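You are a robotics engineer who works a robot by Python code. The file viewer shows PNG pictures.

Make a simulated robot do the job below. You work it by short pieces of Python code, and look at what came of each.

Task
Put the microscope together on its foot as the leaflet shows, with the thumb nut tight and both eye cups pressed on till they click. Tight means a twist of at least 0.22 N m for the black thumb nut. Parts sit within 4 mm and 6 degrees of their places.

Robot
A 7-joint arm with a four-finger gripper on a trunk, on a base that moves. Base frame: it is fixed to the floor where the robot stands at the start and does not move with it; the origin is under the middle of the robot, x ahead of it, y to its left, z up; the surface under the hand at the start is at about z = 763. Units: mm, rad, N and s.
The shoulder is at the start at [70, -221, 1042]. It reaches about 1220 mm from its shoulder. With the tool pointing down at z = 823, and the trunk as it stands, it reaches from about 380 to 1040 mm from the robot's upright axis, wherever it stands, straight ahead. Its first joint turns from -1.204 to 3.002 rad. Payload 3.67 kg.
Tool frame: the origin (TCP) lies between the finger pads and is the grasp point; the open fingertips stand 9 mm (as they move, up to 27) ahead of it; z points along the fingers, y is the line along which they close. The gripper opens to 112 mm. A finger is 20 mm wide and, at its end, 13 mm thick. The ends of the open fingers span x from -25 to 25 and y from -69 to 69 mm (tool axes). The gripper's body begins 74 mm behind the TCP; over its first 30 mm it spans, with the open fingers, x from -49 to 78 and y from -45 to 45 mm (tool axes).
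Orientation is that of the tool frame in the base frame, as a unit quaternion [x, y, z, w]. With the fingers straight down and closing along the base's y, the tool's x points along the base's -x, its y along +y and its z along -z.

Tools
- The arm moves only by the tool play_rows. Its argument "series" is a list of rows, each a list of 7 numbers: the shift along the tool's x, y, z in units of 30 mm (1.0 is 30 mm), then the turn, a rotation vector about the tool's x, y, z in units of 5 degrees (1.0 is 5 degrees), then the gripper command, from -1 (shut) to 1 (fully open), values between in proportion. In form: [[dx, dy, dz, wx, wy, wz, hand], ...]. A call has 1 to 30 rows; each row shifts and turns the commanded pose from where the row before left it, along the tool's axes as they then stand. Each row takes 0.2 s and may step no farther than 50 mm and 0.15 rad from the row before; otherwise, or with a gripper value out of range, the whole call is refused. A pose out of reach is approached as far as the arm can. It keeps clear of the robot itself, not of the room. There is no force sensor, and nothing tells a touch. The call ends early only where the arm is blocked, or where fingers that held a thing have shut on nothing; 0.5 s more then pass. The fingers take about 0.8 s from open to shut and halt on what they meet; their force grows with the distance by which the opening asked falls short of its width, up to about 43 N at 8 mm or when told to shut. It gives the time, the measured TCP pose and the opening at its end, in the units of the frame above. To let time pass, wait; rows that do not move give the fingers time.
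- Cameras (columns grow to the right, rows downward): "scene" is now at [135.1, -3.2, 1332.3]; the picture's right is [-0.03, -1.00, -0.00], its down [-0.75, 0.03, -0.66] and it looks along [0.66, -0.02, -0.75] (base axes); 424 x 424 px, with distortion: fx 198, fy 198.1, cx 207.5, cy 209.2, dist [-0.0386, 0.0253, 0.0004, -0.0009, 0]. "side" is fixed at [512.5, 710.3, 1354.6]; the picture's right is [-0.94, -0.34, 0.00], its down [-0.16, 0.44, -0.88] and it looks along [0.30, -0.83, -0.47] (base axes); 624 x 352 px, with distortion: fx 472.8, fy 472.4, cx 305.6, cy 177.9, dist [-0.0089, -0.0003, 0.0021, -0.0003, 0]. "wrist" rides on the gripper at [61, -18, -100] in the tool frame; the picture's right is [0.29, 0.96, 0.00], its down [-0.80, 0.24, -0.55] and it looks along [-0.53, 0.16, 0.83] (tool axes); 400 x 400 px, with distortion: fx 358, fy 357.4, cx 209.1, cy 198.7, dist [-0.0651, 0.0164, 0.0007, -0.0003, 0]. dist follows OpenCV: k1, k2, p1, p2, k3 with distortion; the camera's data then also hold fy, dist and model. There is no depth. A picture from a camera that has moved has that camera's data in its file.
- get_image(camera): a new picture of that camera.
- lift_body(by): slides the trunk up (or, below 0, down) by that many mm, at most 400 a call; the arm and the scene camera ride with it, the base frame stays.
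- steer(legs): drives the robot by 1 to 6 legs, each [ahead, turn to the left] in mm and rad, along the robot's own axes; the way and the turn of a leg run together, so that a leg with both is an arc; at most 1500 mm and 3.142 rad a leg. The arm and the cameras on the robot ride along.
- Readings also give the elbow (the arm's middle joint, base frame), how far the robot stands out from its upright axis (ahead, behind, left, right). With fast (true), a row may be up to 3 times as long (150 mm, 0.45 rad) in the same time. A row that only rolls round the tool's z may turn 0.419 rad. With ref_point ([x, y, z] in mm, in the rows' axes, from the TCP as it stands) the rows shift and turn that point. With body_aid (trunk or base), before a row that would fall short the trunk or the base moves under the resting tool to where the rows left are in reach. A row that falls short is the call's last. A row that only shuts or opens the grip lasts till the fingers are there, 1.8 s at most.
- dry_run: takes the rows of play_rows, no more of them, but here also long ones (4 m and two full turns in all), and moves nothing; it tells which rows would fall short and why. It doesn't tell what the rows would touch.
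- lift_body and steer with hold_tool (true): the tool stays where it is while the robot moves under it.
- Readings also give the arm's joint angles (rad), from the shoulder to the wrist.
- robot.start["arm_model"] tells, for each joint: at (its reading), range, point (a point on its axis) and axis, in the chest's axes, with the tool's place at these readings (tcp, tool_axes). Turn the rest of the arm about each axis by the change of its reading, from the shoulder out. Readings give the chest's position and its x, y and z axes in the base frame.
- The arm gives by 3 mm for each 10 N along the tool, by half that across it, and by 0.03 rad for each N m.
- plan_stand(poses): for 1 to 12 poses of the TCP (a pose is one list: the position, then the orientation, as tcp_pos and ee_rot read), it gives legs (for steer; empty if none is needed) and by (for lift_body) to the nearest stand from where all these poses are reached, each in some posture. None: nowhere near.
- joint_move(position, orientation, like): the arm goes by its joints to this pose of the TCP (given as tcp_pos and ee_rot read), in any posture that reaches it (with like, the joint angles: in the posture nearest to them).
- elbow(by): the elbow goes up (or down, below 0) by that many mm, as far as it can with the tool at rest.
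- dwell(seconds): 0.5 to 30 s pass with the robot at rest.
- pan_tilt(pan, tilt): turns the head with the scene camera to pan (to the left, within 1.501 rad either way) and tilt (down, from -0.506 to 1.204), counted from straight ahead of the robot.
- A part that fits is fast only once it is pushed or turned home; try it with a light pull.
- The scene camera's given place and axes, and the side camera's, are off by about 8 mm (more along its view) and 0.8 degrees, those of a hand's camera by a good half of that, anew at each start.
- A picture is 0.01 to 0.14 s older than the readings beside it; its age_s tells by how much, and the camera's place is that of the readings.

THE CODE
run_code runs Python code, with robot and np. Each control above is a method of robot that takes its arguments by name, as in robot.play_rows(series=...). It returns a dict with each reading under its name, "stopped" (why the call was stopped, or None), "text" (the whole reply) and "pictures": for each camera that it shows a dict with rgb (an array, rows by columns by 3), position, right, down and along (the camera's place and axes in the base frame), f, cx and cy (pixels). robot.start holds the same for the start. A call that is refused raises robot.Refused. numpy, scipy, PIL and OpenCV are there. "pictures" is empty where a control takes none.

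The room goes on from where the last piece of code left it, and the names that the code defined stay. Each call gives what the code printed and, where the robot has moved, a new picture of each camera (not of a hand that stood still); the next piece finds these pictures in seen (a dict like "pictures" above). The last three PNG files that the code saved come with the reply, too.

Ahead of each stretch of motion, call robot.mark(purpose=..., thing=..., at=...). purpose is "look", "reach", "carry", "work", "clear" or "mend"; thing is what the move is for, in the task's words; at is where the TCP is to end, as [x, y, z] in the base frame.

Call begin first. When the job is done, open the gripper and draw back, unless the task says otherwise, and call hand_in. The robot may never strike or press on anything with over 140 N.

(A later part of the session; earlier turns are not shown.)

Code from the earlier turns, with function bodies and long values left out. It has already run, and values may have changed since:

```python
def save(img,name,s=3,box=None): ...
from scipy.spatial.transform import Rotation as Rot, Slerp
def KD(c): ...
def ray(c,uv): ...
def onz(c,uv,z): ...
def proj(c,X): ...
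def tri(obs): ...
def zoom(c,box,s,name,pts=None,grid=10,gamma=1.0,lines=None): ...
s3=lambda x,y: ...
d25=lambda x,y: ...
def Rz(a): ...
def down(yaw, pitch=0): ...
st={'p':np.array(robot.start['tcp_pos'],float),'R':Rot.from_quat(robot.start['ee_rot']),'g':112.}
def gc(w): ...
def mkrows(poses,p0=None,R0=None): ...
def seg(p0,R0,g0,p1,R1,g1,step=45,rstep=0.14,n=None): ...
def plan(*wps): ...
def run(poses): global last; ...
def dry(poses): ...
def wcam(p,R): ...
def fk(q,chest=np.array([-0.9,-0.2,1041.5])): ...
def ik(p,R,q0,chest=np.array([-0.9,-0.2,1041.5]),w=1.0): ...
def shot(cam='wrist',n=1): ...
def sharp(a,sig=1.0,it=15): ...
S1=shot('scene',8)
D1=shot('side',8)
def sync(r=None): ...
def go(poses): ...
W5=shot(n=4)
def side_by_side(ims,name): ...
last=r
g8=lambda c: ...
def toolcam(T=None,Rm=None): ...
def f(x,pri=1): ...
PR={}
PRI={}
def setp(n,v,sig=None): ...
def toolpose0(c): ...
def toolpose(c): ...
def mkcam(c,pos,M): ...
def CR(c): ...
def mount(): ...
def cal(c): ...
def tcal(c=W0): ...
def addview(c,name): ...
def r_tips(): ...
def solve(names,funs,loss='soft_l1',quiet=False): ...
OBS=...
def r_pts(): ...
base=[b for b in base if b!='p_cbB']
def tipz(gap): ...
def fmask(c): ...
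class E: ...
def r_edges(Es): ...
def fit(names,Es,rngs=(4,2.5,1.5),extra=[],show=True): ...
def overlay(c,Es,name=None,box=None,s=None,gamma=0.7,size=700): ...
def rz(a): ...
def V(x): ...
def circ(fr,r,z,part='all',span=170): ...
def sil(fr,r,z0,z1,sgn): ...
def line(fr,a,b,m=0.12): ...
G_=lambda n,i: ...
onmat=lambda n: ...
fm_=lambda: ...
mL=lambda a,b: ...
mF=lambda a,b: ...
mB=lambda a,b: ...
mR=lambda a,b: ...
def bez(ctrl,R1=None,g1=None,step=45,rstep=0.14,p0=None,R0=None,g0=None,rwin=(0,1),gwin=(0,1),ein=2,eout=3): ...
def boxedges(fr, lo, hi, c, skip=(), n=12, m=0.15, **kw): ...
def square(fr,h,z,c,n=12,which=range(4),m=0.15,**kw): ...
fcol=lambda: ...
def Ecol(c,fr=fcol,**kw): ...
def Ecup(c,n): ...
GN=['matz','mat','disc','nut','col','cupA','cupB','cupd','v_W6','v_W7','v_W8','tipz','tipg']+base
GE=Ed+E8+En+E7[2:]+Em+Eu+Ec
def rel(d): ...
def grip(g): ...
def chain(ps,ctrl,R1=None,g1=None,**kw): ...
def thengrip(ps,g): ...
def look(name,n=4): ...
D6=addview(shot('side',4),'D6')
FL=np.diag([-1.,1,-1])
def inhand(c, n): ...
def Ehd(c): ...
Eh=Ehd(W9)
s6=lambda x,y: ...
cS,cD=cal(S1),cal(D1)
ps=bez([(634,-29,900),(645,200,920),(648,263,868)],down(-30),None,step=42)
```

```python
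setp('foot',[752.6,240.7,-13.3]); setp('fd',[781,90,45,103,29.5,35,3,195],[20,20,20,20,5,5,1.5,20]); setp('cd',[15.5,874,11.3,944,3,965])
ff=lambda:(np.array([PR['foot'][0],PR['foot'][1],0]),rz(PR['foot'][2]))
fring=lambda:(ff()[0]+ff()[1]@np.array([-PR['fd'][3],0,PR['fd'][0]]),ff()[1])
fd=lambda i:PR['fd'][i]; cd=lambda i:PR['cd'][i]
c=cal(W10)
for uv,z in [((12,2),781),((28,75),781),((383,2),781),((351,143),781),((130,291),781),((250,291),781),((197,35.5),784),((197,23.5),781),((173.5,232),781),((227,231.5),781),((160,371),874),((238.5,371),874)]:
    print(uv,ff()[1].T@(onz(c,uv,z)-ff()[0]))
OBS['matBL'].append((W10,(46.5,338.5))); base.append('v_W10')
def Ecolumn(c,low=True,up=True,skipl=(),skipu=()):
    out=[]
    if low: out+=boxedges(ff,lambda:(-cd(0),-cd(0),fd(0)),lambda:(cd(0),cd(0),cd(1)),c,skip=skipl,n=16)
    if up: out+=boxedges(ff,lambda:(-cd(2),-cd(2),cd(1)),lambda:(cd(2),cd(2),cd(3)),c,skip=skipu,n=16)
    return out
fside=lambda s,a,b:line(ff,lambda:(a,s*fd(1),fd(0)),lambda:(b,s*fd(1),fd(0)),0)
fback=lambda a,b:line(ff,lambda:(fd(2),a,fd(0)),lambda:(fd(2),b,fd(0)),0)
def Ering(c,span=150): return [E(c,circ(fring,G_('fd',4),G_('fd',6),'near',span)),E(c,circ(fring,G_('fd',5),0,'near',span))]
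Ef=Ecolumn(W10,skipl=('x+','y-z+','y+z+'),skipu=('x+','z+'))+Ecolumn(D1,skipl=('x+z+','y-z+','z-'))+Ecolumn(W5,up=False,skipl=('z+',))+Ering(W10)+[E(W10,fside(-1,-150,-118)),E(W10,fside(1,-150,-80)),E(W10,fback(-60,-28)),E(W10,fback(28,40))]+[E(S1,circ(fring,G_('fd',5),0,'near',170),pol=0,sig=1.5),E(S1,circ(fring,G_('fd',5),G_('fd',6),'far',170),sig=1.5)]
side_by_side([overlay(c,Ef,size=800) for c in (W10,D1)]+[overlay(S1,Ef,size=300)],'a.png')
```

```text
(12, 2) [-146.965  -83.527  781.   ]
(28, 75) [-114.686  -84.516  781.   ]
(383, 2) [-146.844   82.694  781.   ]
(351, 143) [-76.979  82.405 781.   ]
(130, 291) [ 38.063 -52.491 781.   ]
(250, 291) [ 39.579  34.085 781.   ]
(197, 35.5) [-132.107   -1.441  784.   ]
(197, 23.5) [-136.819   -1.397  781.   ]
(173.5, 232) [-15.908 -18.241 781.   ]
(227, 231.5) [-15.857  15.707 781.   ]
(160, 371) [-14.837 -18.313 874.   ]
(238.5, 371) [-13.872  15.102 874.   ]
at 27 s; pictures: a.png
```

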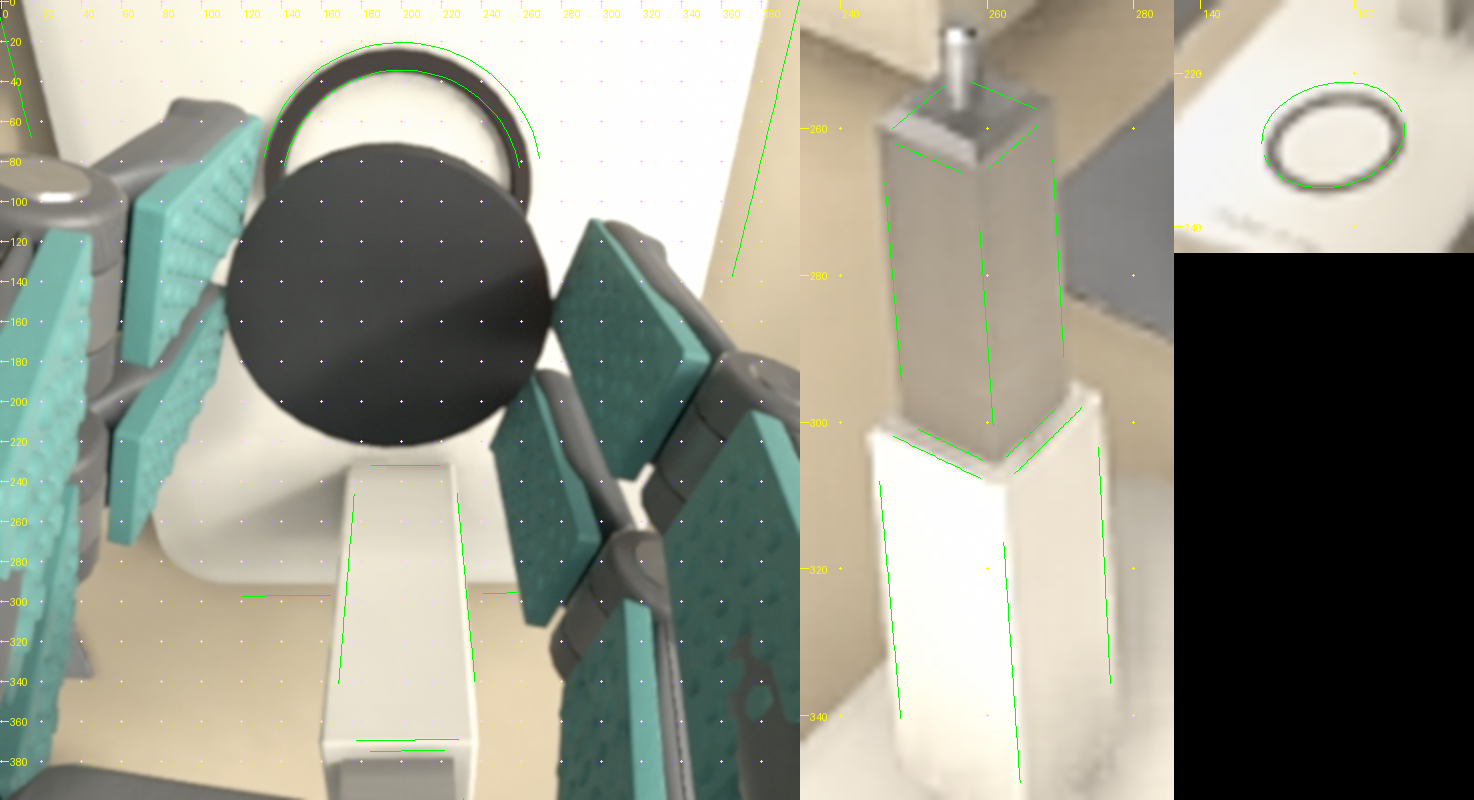

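```python
setp('foot',[753.3,239.3,-13.7]); setp('fd',[781,83,38,104,29,34,3,195],[20,20,20,20,5,5,1.5,20]); setp('cd',[17,875,11.5,945,3,965])
Ef=[e for e in Ef if e.c is not S1]
OBS2=[(S1,lambda:fring()[0]+[0,0,2],(157.45,229.05))]
def r_o2(): return np.concatenate([(proj(cal(c),f())[0]-uv)/0.3 for c,f,uv in OBS2])
fit(['foot','fd','cd','v_W10'],Ef,(4,2.5,1.5),[r_o2,r_pts])
Eh=Ehd(W10); fit(['hdisc'],Eh)
print('ring',fring()[0],'disc',inhand(W10,'hdisc')()[0])
side_by_side([overlay(c,Ef,size=800) for c in (W10,D1)]+[overlay(W5,Ef,size=300)],'a.png')
```

```text
n 483 rms 0.76
  foot [753.033 239.471 -13.242] +- [0.1  0.16 0.12]
  fd [776.573  85.128  39.234 105.202  28.613  33.75    1.835 195.   ] +- [ 0.22  0.21  0.23  0.35  0.18  0.22  0.98 20.  ]
  cd [ 16.574 873.511  12.031 946.552   3.    965.   ] +- [0.05 0.2  0.08 0.21  nan  nan]
  v_W10 [-1.373  0.333 -0.817 -0.107  0.355  0.117] +- [0.38 0.25 0.33 0.08 0.09 0.1 ]
n 45 rms 0.61
  hdisc [-0.71   0.114 28.828] +- [0.07 0.07 0.14]
ring [650.628 263.569 776.573] disc [651.113 262.436 840.267]
at 27 s; pictures: a.png
```

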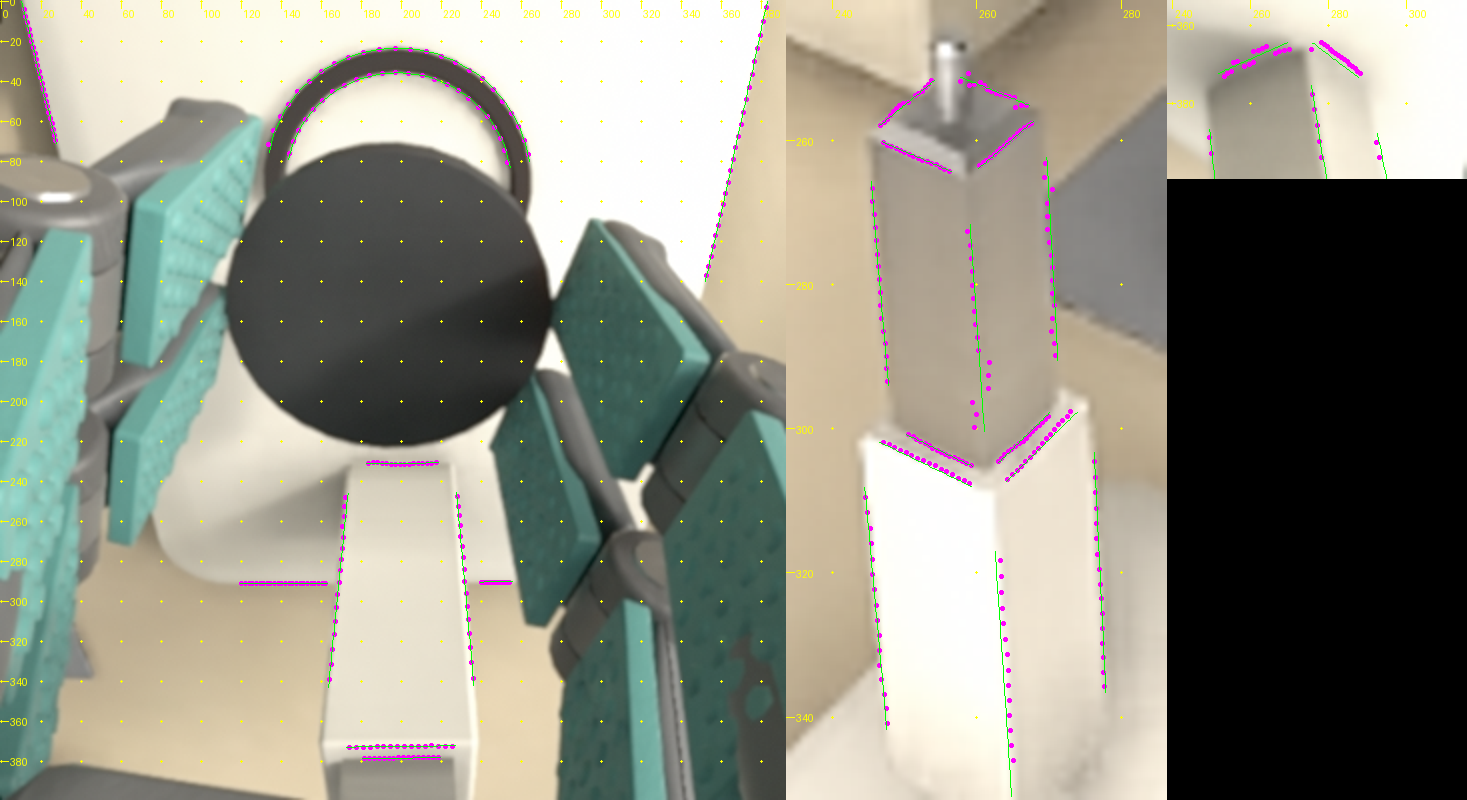

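```python
go(bez([st['p']+[-0.5,1.0,-47]],step=20,ein=1,eout=2)); look('W11')
Eh=Ehd(W11); fit(['hdisc'],Eh)
E11=Ecolumn(W11,up=False,skipl=('x+','z+'))+[E(W11,circ(fring,G_('fd',5),0,'near',110)),E(W11,fback(-50,-25)),E(W11,fback(25,40))]
overlay(W11,E11+Eh,'a.png',box=(0,0,400,400),size=1300)
```

```text
t 28.5 tcp [648.8, 262.2, 822.5] err [ 1.3 -1.8  1.5] rot err [ 0.391  0.132 -0.018] gap 54.7 stopped None
joints [2.199, -0.18, 0.857, 1.587, -0.757, -0.901, 1.751] chest [0.5, 0.1, 1043.3]
W11 est-cmd [ 1.346 -1.749  1.174] elbow [496.3, -100.7, 1321.1]
n 44 rms 0.65
  hdisc [-0.539  0.001 28.555] +- [0.08 0.08 0.15]
at 28 s; pictures: scene, wrist, side, a.png
```

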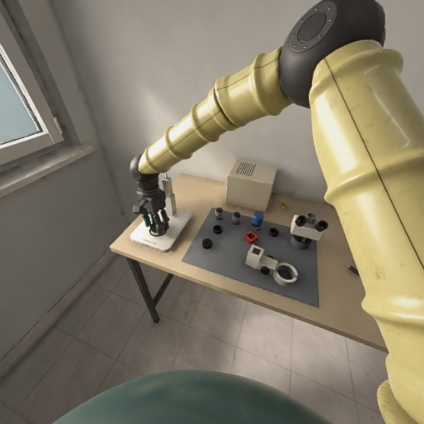

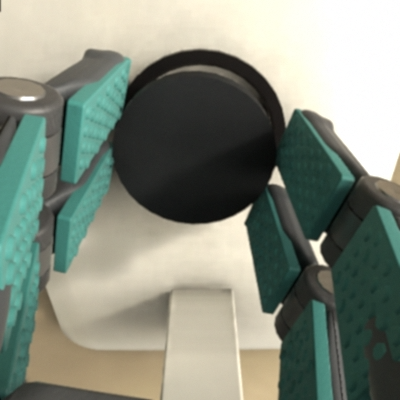

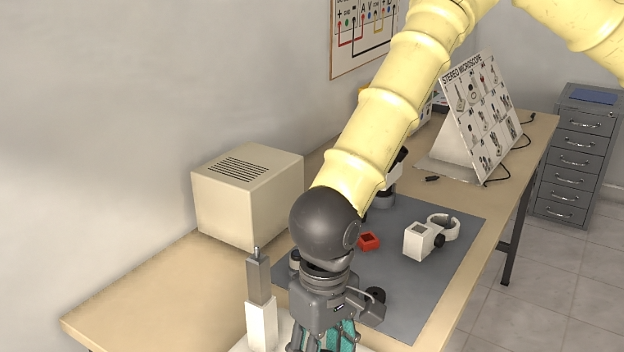

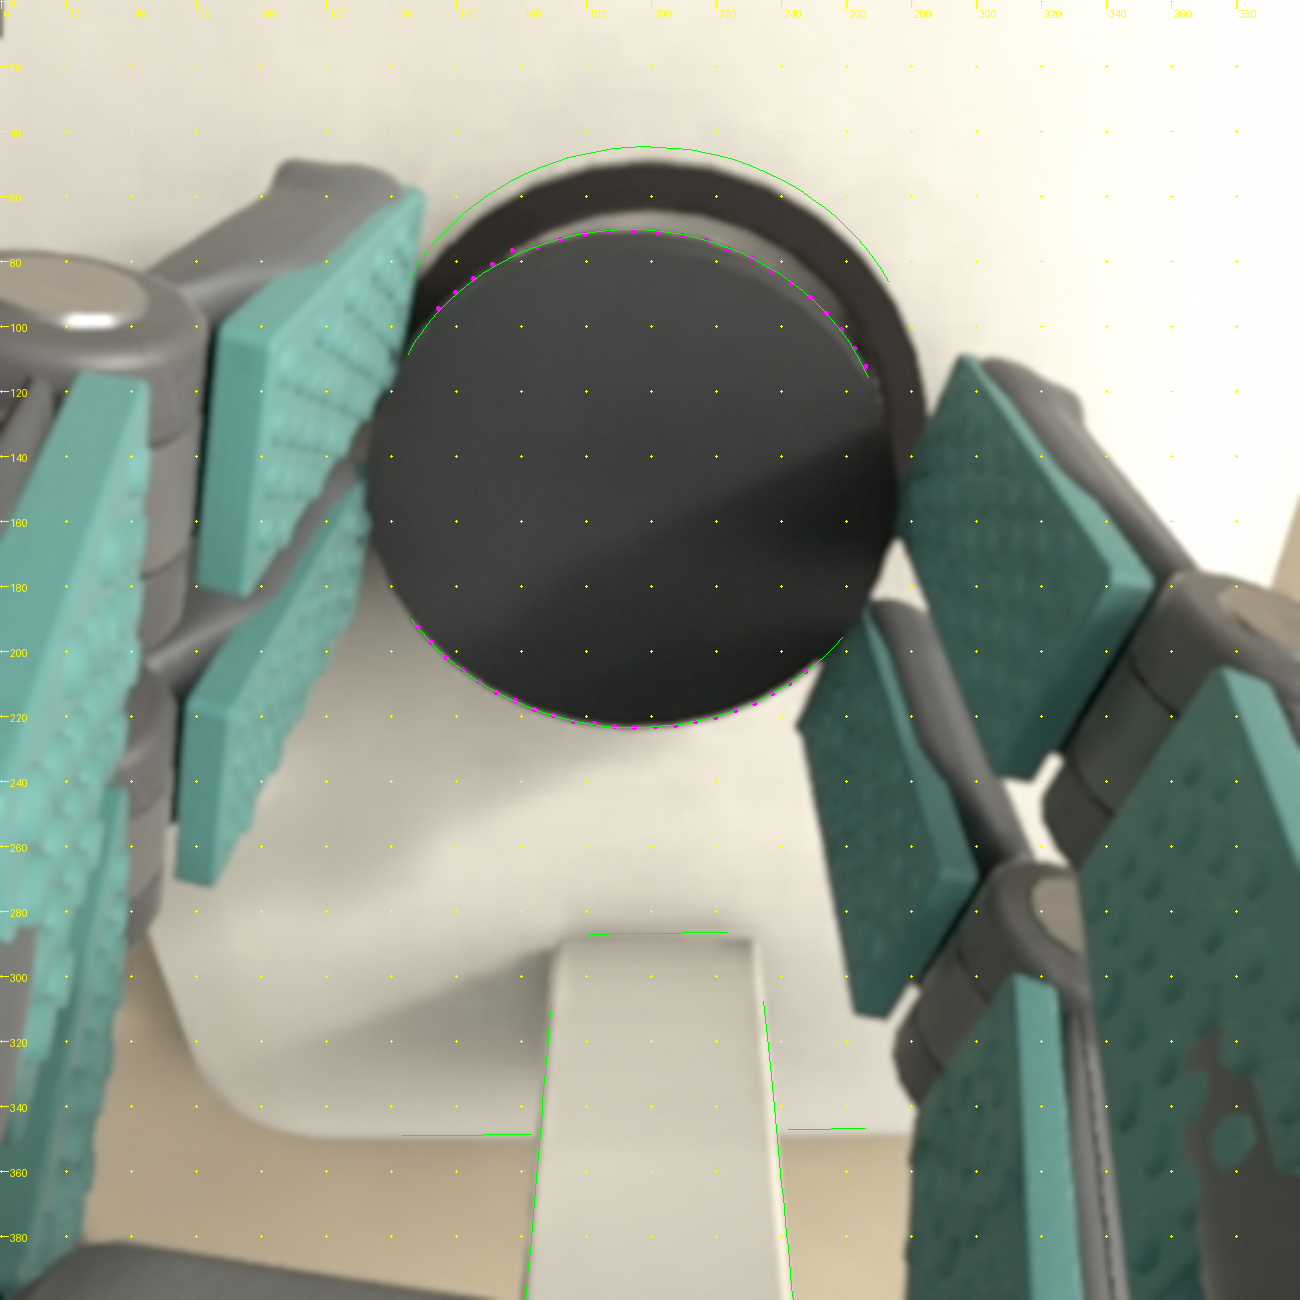

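```python
E11=Ecolumn(W11,up=False,skipl=('x+','z+'))+[E(W11,circ(fring,G_('fd',5),0,(95,235))),E(W11,circ(fring,G_('fd',4),G_('fd',6),(135,205))),E(W11,fback(-50,-25)),E(W11,fback(25,40))]
fit(['v_W11'],E11,(6,3),show=False)
fit(['foot','fd','cd','v_W10','v_W11'],Ef+E11,(2.5,1.5),[r_o2,r_pts])
print('ring',fring()[0],'disc',inhand(W11,'hdisc')()[0], 'delta',fring()[0]-inhand(W11,'hdisc')()[0])
GN+=['foot','fd','cd','v_W10','v_W11']; GN=list(dict.fromkeys(GN)); GE+=Ef+E11
PRI['cd']=(PR['cd'].copy(),np.ones(6)*10)
fit(GN,GE,(2,),[r_pts,r_tips,r_o2]); fit(['hdisc'],Eh)
print('ring',fring()[0],'disc',inhand(W11,'hdisc')()[0], 'delta',fring()[0]-inhand(W11,'hdisc')()[0])
overlay(W11,E11+Eh,'a.png',box=(0,0,400,400),size=1000)
```

```text
n 613 rms 0.74
  foot [753.034 239.458 -13.256] +- [0.1  0.16 0.09]
  fd [776.444  84.978  39.818 104.535  28.639  33.821   1.425 195.   ] +- [ 0.22  0.19  0.2   0.28  0.15  0.17  0.64 20.  ]
  cd [ 16.528 873.474  12.032 946.541   3.    965.   ] +- [0.04 0.19 0.08 0.2  0.    nan]
  v_W10 [-0.913  0.236 -1.234 -0.127  0.278  0.102] +- [0.32 0.22 0.29 0.08 0.09 0.09]
  v_W11 [-0.863  0.107  0.357 -0.234  0.182 -0.003] +- [0.3  0.21 0.33 0.09 0.1  0.09]
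ring [651.283 263.427 776.444] disc [648.289 262.168 793.973] delta [  2.994   1.26  -17.529]
n 2083 rms 0.82
  matz [761.7] +- [0.67]
  mat [537.768 148.502 -13.732 310.404 440.612] +- [0.47 0.4  0.08 0.46 0.5 ]
  disc [635.092 -29.832  27.831   7.722] +- [0.41 0.33 0.11 0.23]
  nut [616.96   68.081  17.442  18.411] +- [0.39 0.3  0.12 0.32]
  col [668.605 -91.147  43.301  18.449  19.713  11.874] +- [0.42 0.32 0.2  0.05 0.13 0.04]
  cupA [694.76   35.537] +- [0.45 0.31]
  cupB [ 709.653 -182.352] +- [0.52 0.41]
  cupd [18.607 17.297 16.947] +- [0.14 0.23 0.14]
  v_W6 [ 0.311  0.167  0.261  0.03  -0.075  0.038] +- [0.39 0.4  0.45 0.11 0.1  0.09]
  v_W7 [ 0.965 -0.525  0.736 -0.019 -0.026  0.063] +- [0.35 0.35 0.38 0.11 0.1  0.1 ]
  v_W8 [ 1.429  0.862 -0.431  0.067 -0.121  0.061] +- [0.35 0.33 0.36 0.11 0.09 0.11]
  tipz [19.499 17.197  8.888 22.933] +- [0.44 0.43 0.39 0.46]
  tipg [ 0.018 24.911  5.162] +- [0.2  0.12 0.06]
  mount [-6.612  5.438 10.586 -0.661  0.255 -0.071] +- [0.27 0.19 0.56 0.07 0.08 0.05]
  side [ 2.93   5.693  0.717  0.216 -0.339  0.513] +- [1.35 1.51 1.43 0.08 0.09 0.07]
  scene [-1.138 -2.755 11.649  0.582  0.178 -1.13 ] +- [6.14 5.67 2.15 0.43 0.44 0.19]
  v_W0 [-0.5   -0.198  0.858  0.031  0.092 -0.063] +- [0.52 0.5  0.49 0.07 0.08 0.08]
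  v_W1 [-0.129  0.343 -0.451  0.076  0.066 -0.118] +- [0.48 0.49 0.48 0.08 0.08 0.08]
  v_W4 [-0.896  0.078  0.227  0.012  0.077 -0.003] +- [0.4  0.42 0.37 0.08 0.08 0.08]
  v_W5 [-0.047 -0.471 -0.342  0.286 -0.148 -0.133] +- [0.35 0.38 0.39 0.09 0.09 0.07]
  disc2 [636.027 -29.736] +- [0.41 0.31]
  foot [754.438 238.785 -13.25 ] +- [0.56 0.39 0.1 ]
  fd [775.94   85.154  40.174 105.155  28.792  34.023   1.229 195.   ] +- [ 0.77  0.32  0.24  0.38  0.17  0.19  0.63 20.  ]
  cd [ 16.629 873.136  12.089 946.14    3.    965.   ] +- [ 0.06  0.66  0.08  0.72 10.   10.  ]
  v_W10 [-0.69   0.066 -1.286 -0.141  0.099  0.063] +- [0.38 0.39 0.42 0.09 0.1  0.09]
  v_W11 [-0.443 -0.332  0.453 -0.163  0.142  0.019] +- [0.37 0.39 0.39 0.09 0.1  0.09]
n 44 rms 0.63
  hdisc [-0.546  0.012 28.462] +- [0.08 0.08 0.15]
ring [652.083 262.887 775.94 ] disc [648.741 261.769 794.161] delta [  3.342   1.118 -18.221]
at 28 s; pictures: a.png
```

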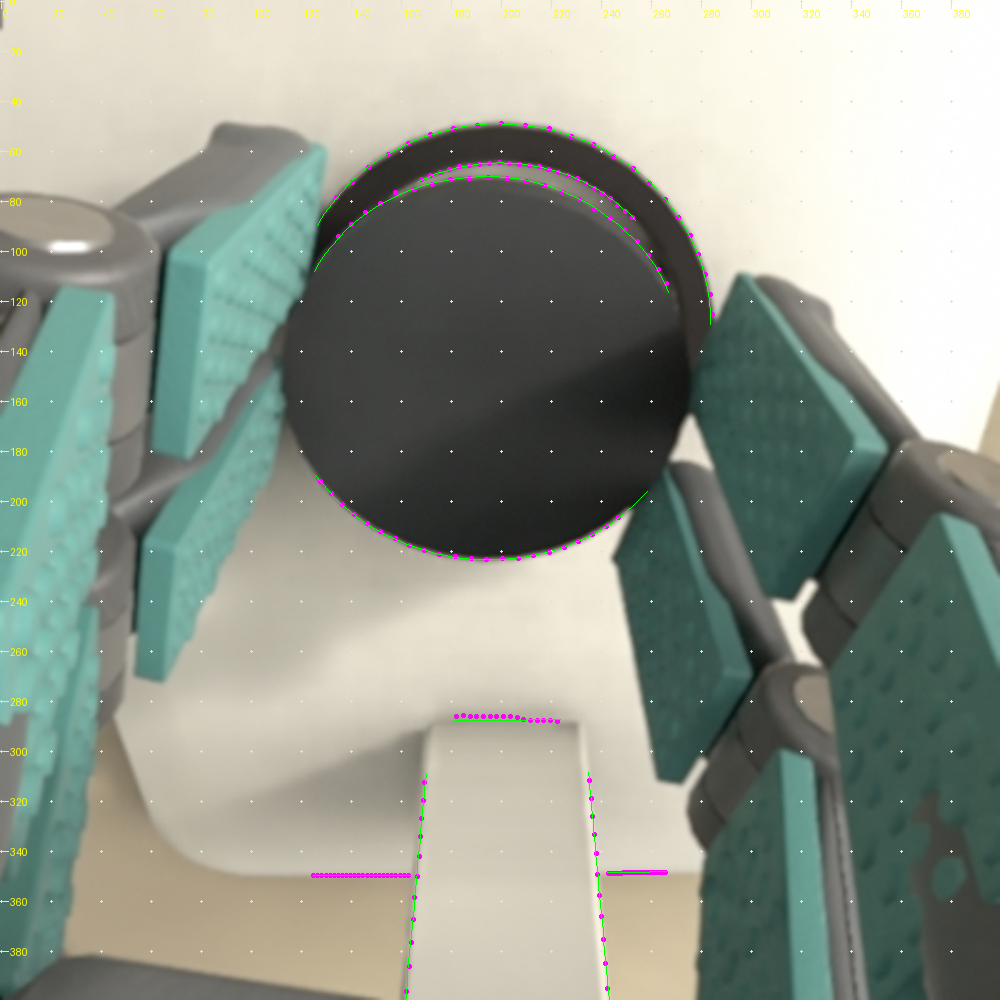

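```python
go(bez([st['p']+[3.3,1.1,-6],st['p']+[3.3,1.1,-13.5]],step=7,ein=0,eout=1)); look('W12')
def Efoot(c): return Ecolumn(c,up=False,skipl=('x+','z+'))+[E(c,circ(fring,G_('fd',5),0,(100,225))),E(c,fback(-45,-25)),E(c,fback(25,35))]
E12=Efoot(W12); Eh=Ehd(W12)[:1]
fit(['v_W12'],E12,(5,2.5,1.5))
print('ring',fring()[0],'disc',inhand(W12,'hdisc')()[0], 'delta',fring()[0]-inhand(W12,'hdisc')()[0])
overlay(W12,E12+Eh,'a.png',box=(0,0,400,400),size=1000)
```

```text
t 29.3 tcp [652.9, 264.5, 811.6] err [ 2.1 -0.6  4.1] rot err [ 0.391  0.132 -0.018] gap 54.7 stopped None
joints [2.183, -0.19, 0.843, 1.576, -0.759, -0.888, 1.749] chest [0.8, 0.1, 1043.2]
W12 est-cmd [ 1.494 -1.052  2.823] elbow [498.4, -96.6, 1310.1]
n 96 rms 0.8
  v_W12 [-0.544 -0.35  -0.999 -0.186  0.118 -0.027] +- [0.07 0.09 0.26 0.08 0.09 0.07]
ring [652.083 262.887 775.94 ] disc [652.096 263.524 780.859] delta [-0.013 -0.637 -4.919]
at 29 s; pictures: scene, wrist, side, a.png
```

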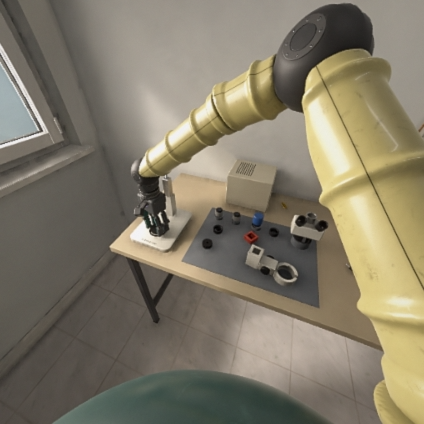

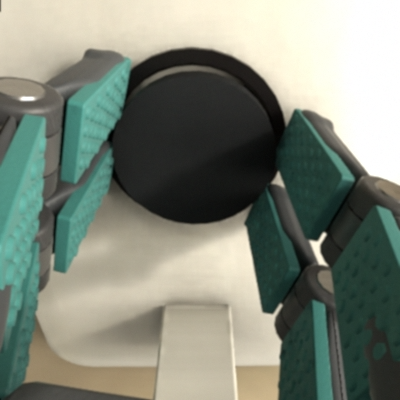

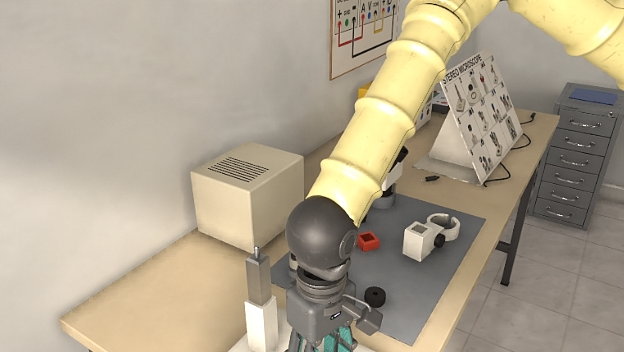

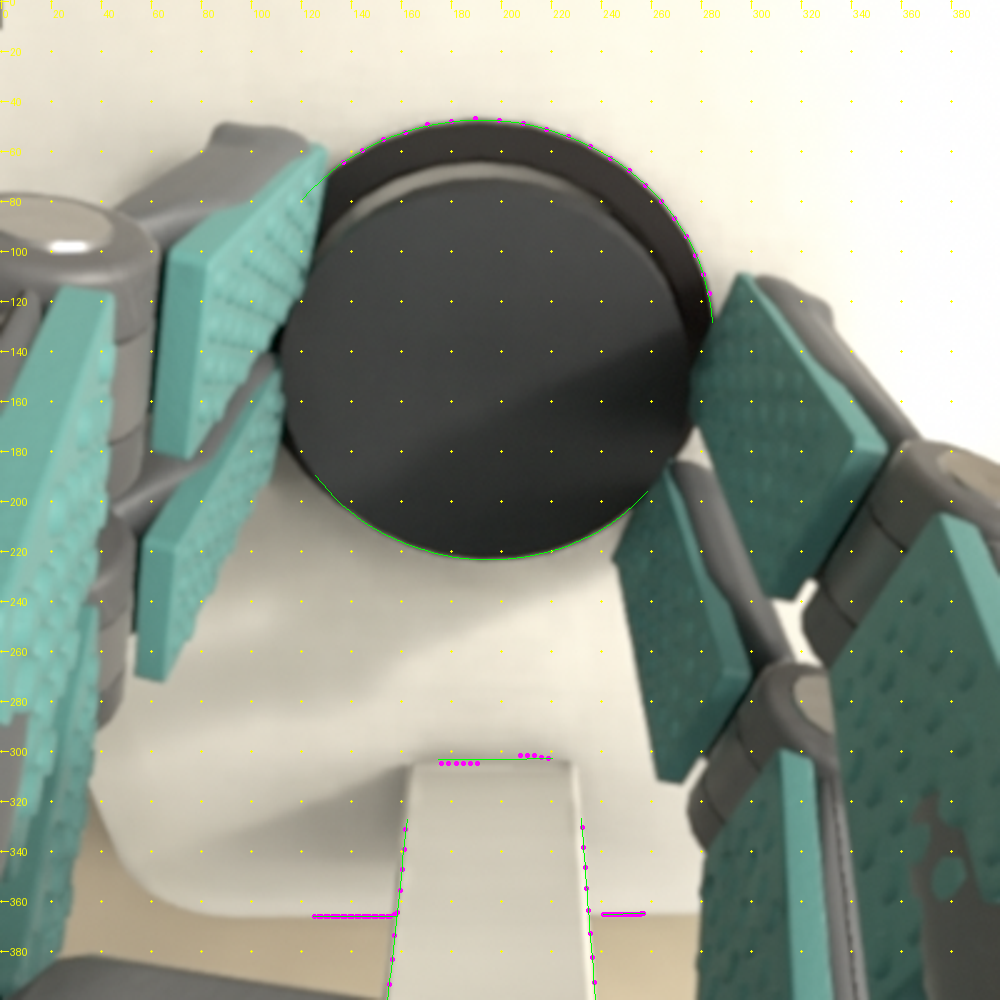

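```python
go(bez([st['p']+[0,-0.6,-2],st['p']+[0,-0.6,-5.4]],step=3.5,ein=0,eout=1)); look('W13')
E13=Efoot(W13); Eh=Ehd(W13)[:1]
fit(['v_W13'],E13,(5,2.5,1.5))
print('delta',fring()[0]-inhand(W13,'hdisc')()[0])
overlay(W13,E13+Eh,'a.png',box=(60,20,340,260),size=1200,gamma=0.5)
```

```text
t 30.2 tcp [652.6, 264.1, 807.5] err [ 1.8 -0.4  5.4] rot err [ 0.03   0.111 -0.128] gap 54.7 stopped None
joints [2.18, -0.195, 0.84, 1.571, -0.759, -0.887, 1.747] chest [0.2, -0.1, 1043.3]
W13 est-cmd [ 2.15  -0.318  3.992] elbow [498.8, -94.8, 1310.8]
n 98 rms 0.49
  v_W13 [-0.96  -0.458  0.254 -0.165  0.164  0.032] +- [0.07 0.09 0.23 0.08 0.08 0.07]
delta [-0.213 -0.528 -1.942]
at 30 s; pictures: scene, wrist, side, a.png
```

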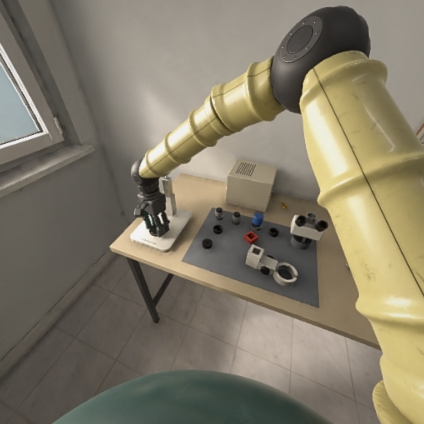

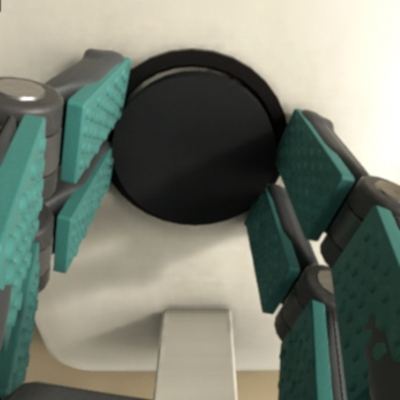

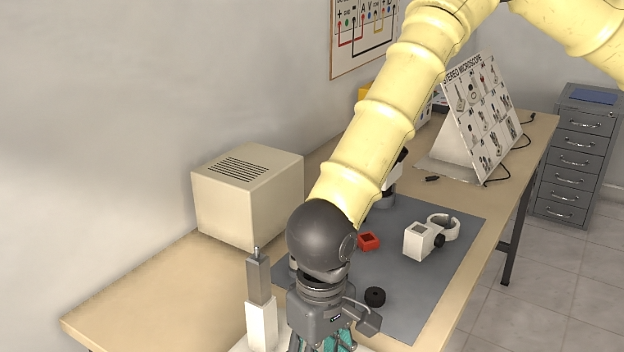

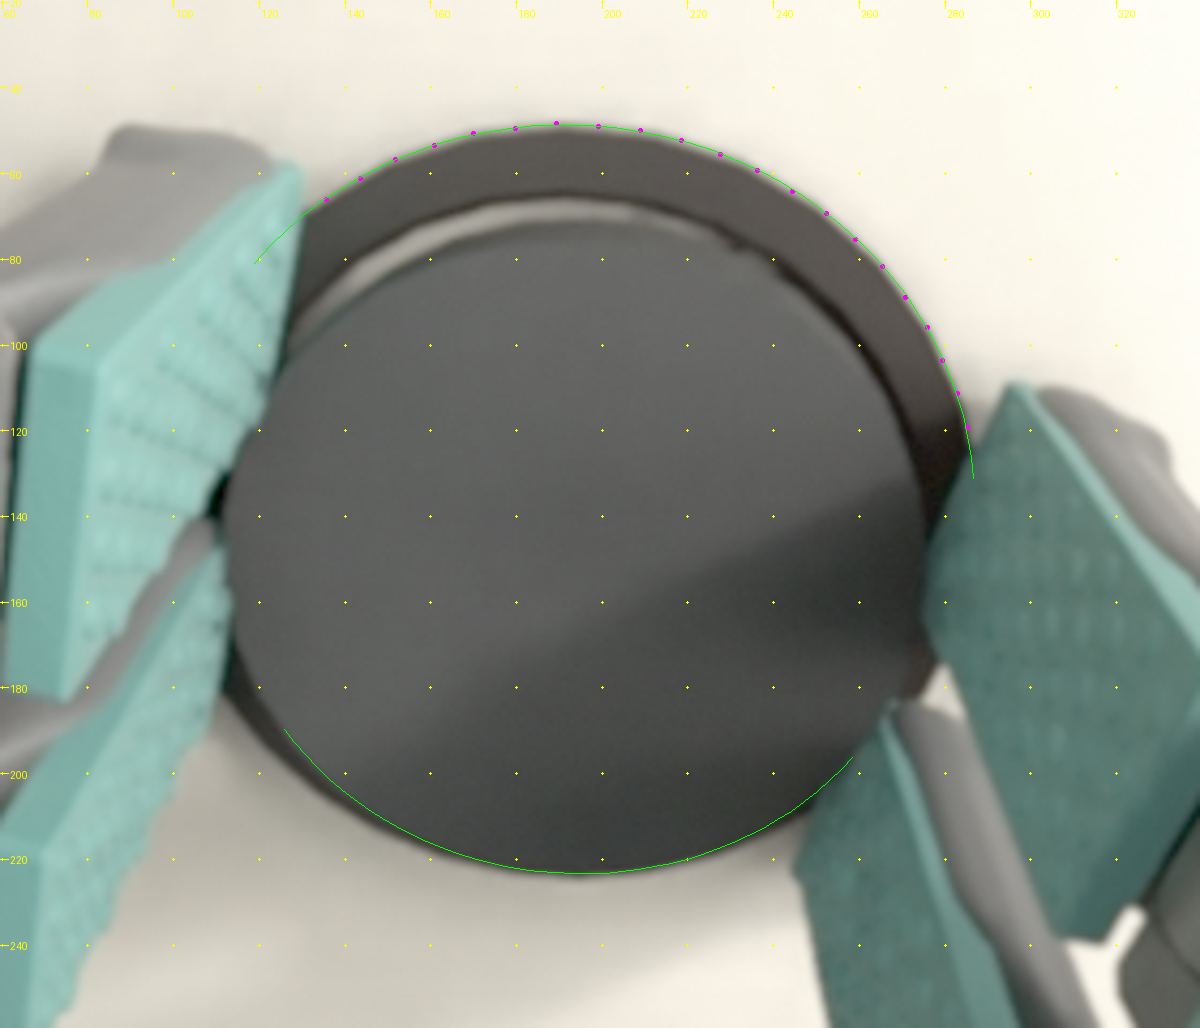

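```python
c=cal(W13)
Ea=E(W13,circ(fring,G_('fd',4),G_('fd',6),(160,225)),12,pol=-1); Eb=E(W13,circ(inhand(W13,'hdisc'),27.9,0,(178,243)),12,pol=1)
for e in (Ea,Eb):
    for pol in (1,-1):
        e.pol=pol; e.measure(3)
        if len(e.t)>6:
            X=np.array([ff()[1].T@(onz(c,u,778)-fring()[0]) for u in e.uv]); print(pol,np.degrees(np.arctan2(X[:,1],X[:,0])).round()%360,np.hypot(X[:,0],X[:,1]).round(1))
D7=addview(shot('side',4),'D7'); S6=addview(shot('scene',6),'S6'); zoom(S6,(135,205,180,245),20,'a.png')
```

```text
1 [163. 168. 174. 179. 184. 190. 195. 200. 206. 211. 216.] [28.9 29.  28.9 29.  29.  29.  28.9 29.  28.9 29.  28.9]
-1 [163. 168. 174. 179. 184. 190. 195. 201. 206. 212. 217. 223.] [27.9 27.8 27.8 27.7 27.7 27.6 27.6 27.5 27.5 27.4 27.4 27.6]
at 30 s; pictures: a.png
```

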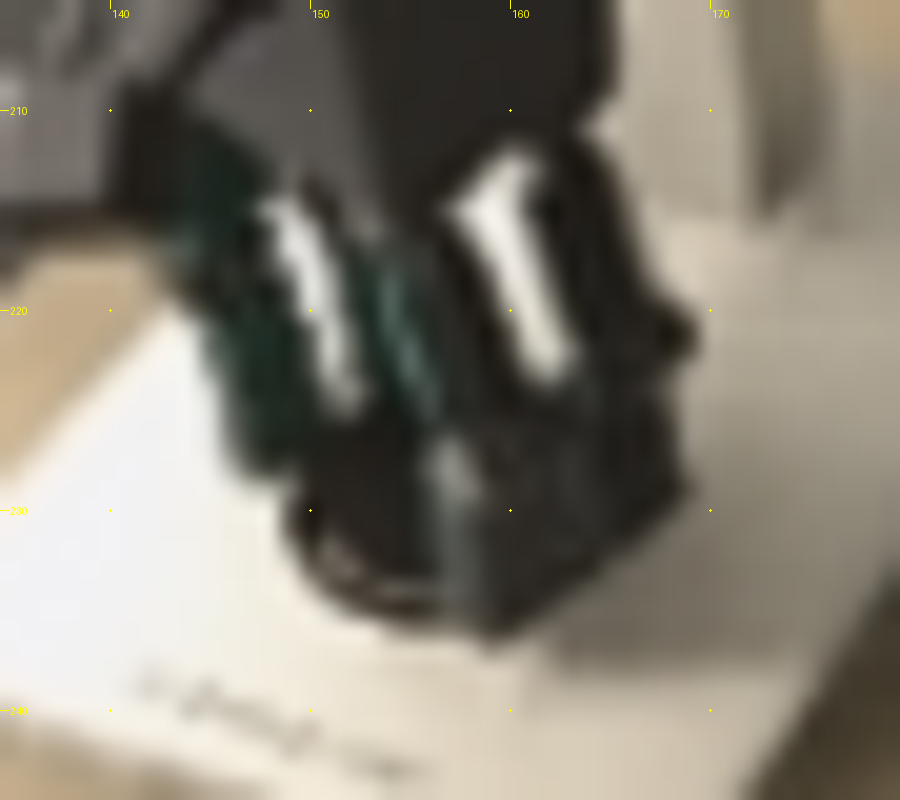

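```python
robot.mark(purpose="clear", thing="black stage plate", at=[645,255,865])
ps=grip(66)
ps=chain(ps,[st['p']+[0,0,40],st['p']+[-8,-10,65]],step=30,ein=2,eout=1)
go(ps); look('W14')
E14=Ecolumn(W14,up=False,skipl=('x+','z+'))+[E(W14,circ(fring,G_('fd',5),0,'near',200)),E(W14,fback(-45,-25)),E(W14,fback(25,35))]
fit(['v_W14'],E14,(5,2.5,1.5))
E14+=[E(W14,circ(fring,27.9,7.8))]
overlay(W14,E14,'a.png',box=(110,20,310,200),size=1200,gamma=0.5)
```

```text
t 31.9 tcp [645.3, 254.0, 869.4] err [ 2.5 -0.5  2.3] rot err [ 0.03   0.111 -0.128] gap 65.9 stopped None
joints [2.255, -0.143, 0.89, 1.606, -0.73, -0.953, 1.738] chest [0.6, 0.1, 1042.6]
W14 est-cmd [ 2.511 -0.637  1.944] elbow [483.3, -118.2, 1347.5]
n 120 rms 0.54
  v_W14 [-1.498 -0.103 -0.452 -0.039  0.031 -0.002] +- [0.14 0.16 0.26 0.08 0.09 0.07]
at 32 s; pictures: scene, wrist, side, a.png
```

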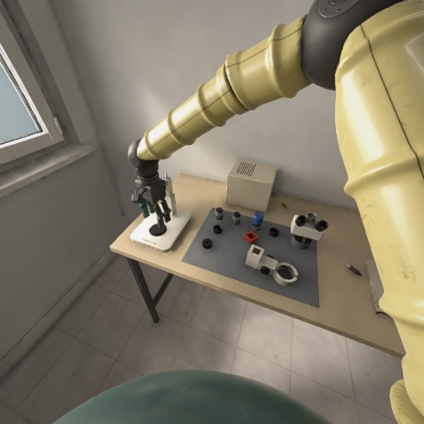

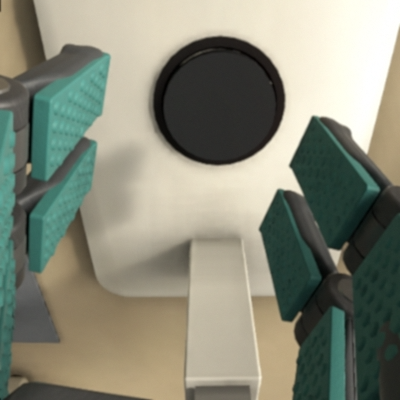

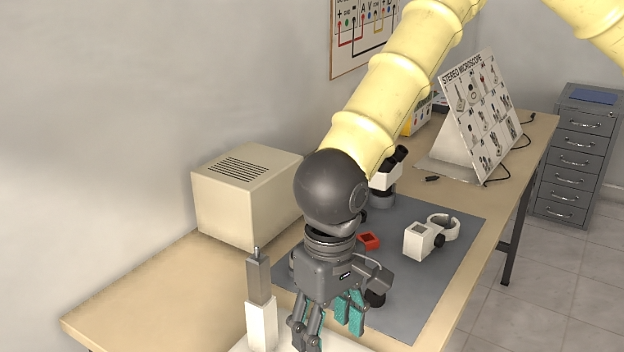

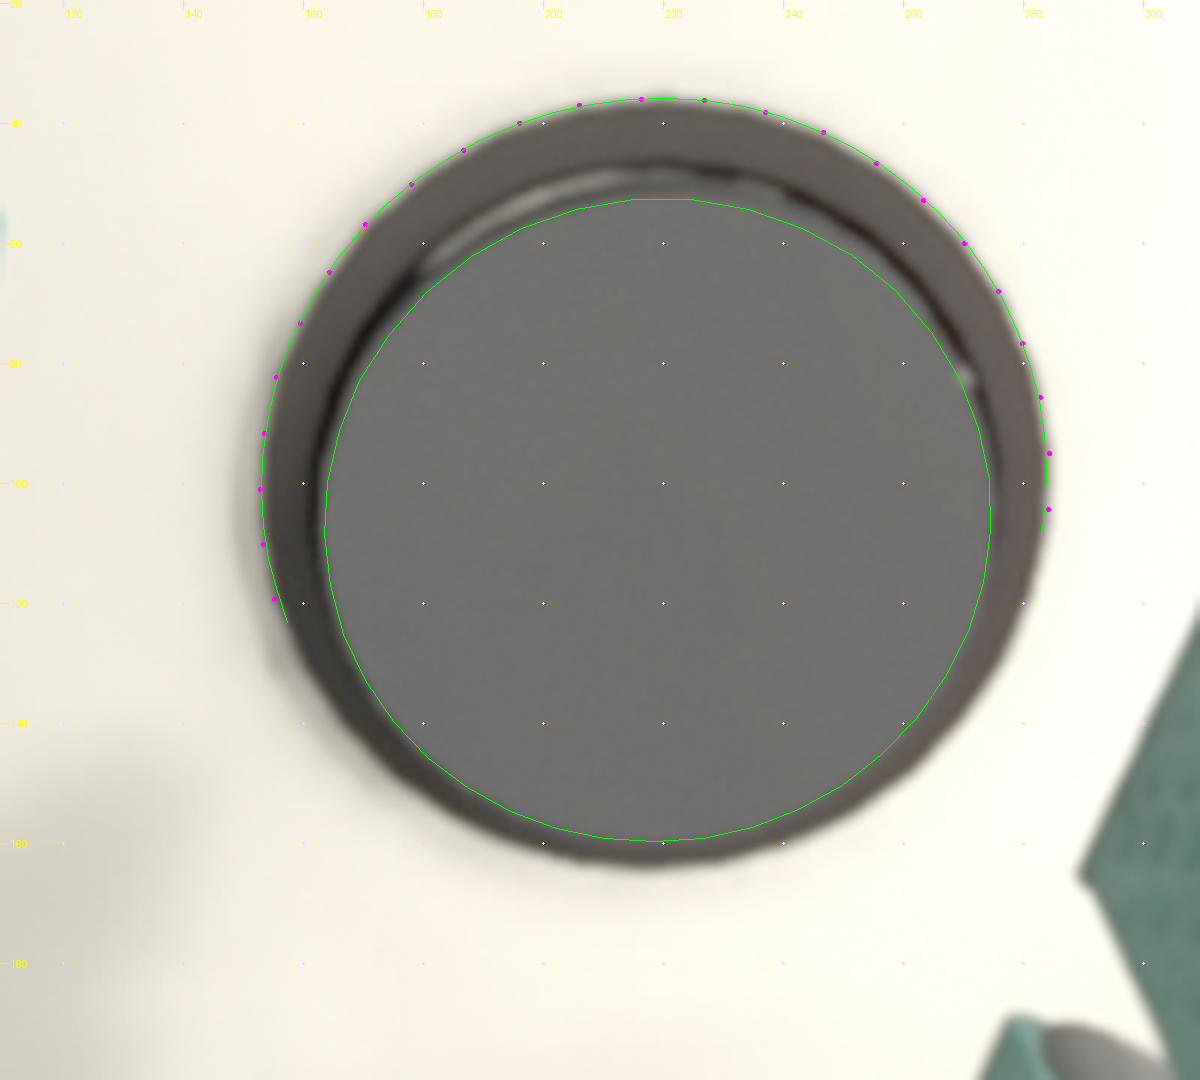

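```python
st['p']=st['p']+[1.4,-0.9,1.5]
robot.mark(purpose="reach", thing="red collar", at=[668.6,-91.1,794.5])
go(bez([(625,200,910),(660,-91,920),(668.6,-91.1,820)],down(-46.7),52,step=45)); look('W15')
E15=Ecol(W15,minmag=3)+Ecup(W15,'cupB')
fit(['v_W15'],E15,(6,3,1.5))
p,R=toolpose(W15); print('collar in tool',R.inv().apply(fcol()[0]-p))
overlay(W15,E15,'a.png',box=(0,0,400,400),size=1200)
```

```text
t 34.7 tcp [669.5, -90.7, 820.3] err [0.9 0.4 0.3] rot err [ 0.301  0.12  -0.073] gap 52.0 stopped None
joints [2.358, 0.3, 0.531, 1.972, -0.894, -0.754, 1.768] chest [0.5, -0.2, 1042.5]
W15 est-cmd [ 0.946  1.254 -0.517] elbow [444.7, -357.0, 1375.3]
n 154 rms 1.01
  v_W15 [ 0.187  0.335 -0.437 -0.292 -0.112 -0.213] +- [0.09 0.06 0.15 0.08 0.1  0.07]
collar in tool [-0.471 -1.885 57.348]
at 35 s; pictures: scene, wrist, side, a.png
```

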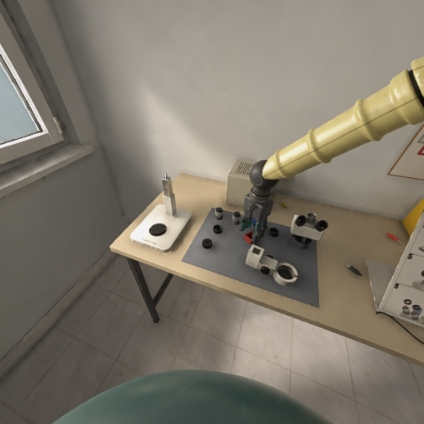

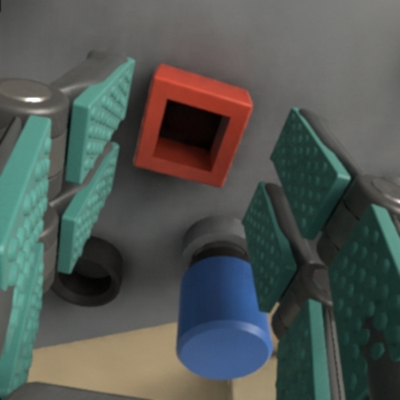

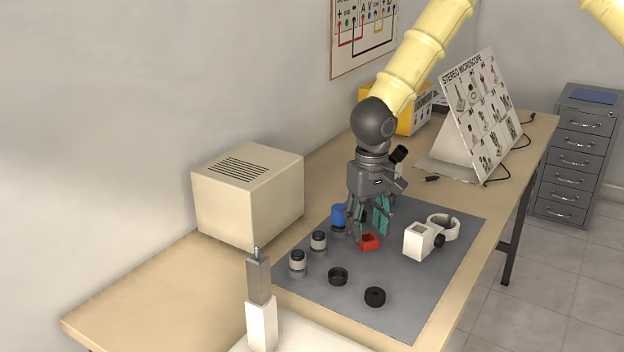

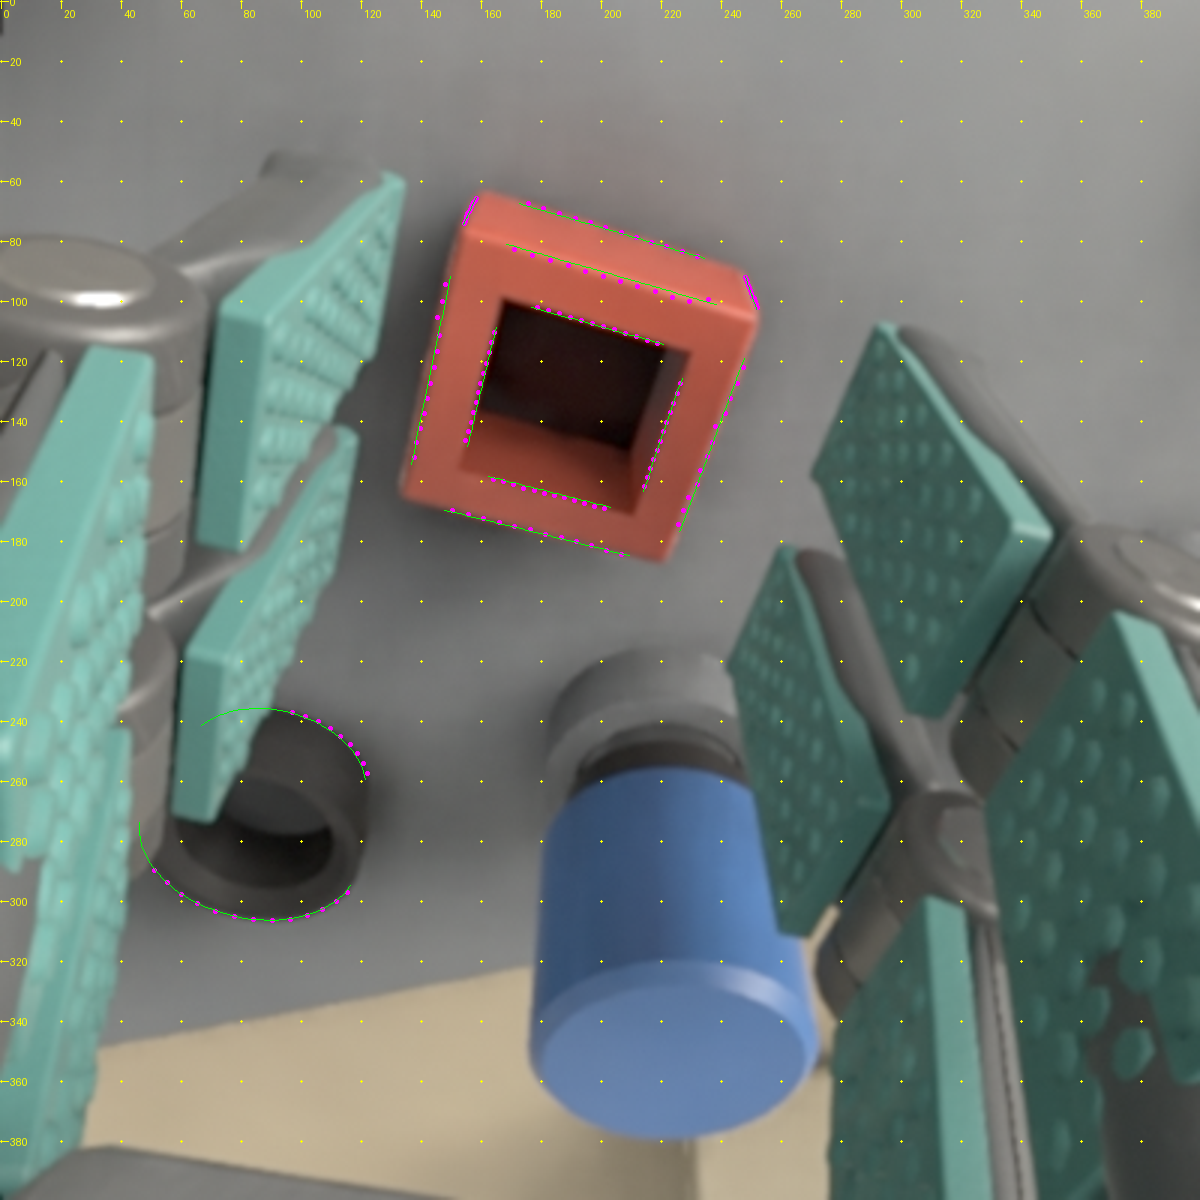

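```python
ps=bez([rel([-0.5,-1.9,12]),rel([-0.5,-1.9,24.8])],None,48,step=12,ein=0,eout=2)
go(thengrip(ps,31)); look('W16')
setp('hcol',[0,0,32.5,0,0,0],[5,5,5,5,1,1])
Eh=Ecol(W16,fr=inhand(W16,'hcol'),minmag=3); fit(['hcol'],Eh,(6,3,1.5))
overlay(W16,Eh,'a.png',box=(60,40,340,280),size=1000)
```

```text
t 36.7 tcp [668.0, -92.5, 796.9] err [0.44  0.267 1.7  ] rot err [ 0.347  0.225 -0.073] gap 37.9 stopped None
joints [2.328, 0.288, 0.513, 1.976, -0.922, -0.716, 1.787] chest [0.5, -0.3, 1043.5]
W16 est-cmd [-0.108 -0.241  1.497] elbow [458.6, -349.0, 1366.3]
n 97 rms 0.86
  hcol [ 0.553 -0.085 33.196  0.11  -0.258  0.914] +- [0.11 0.17 0.18 0.32 0.5  0.21]
at 37 s; pictures: scene, wrist, side, a.png
```

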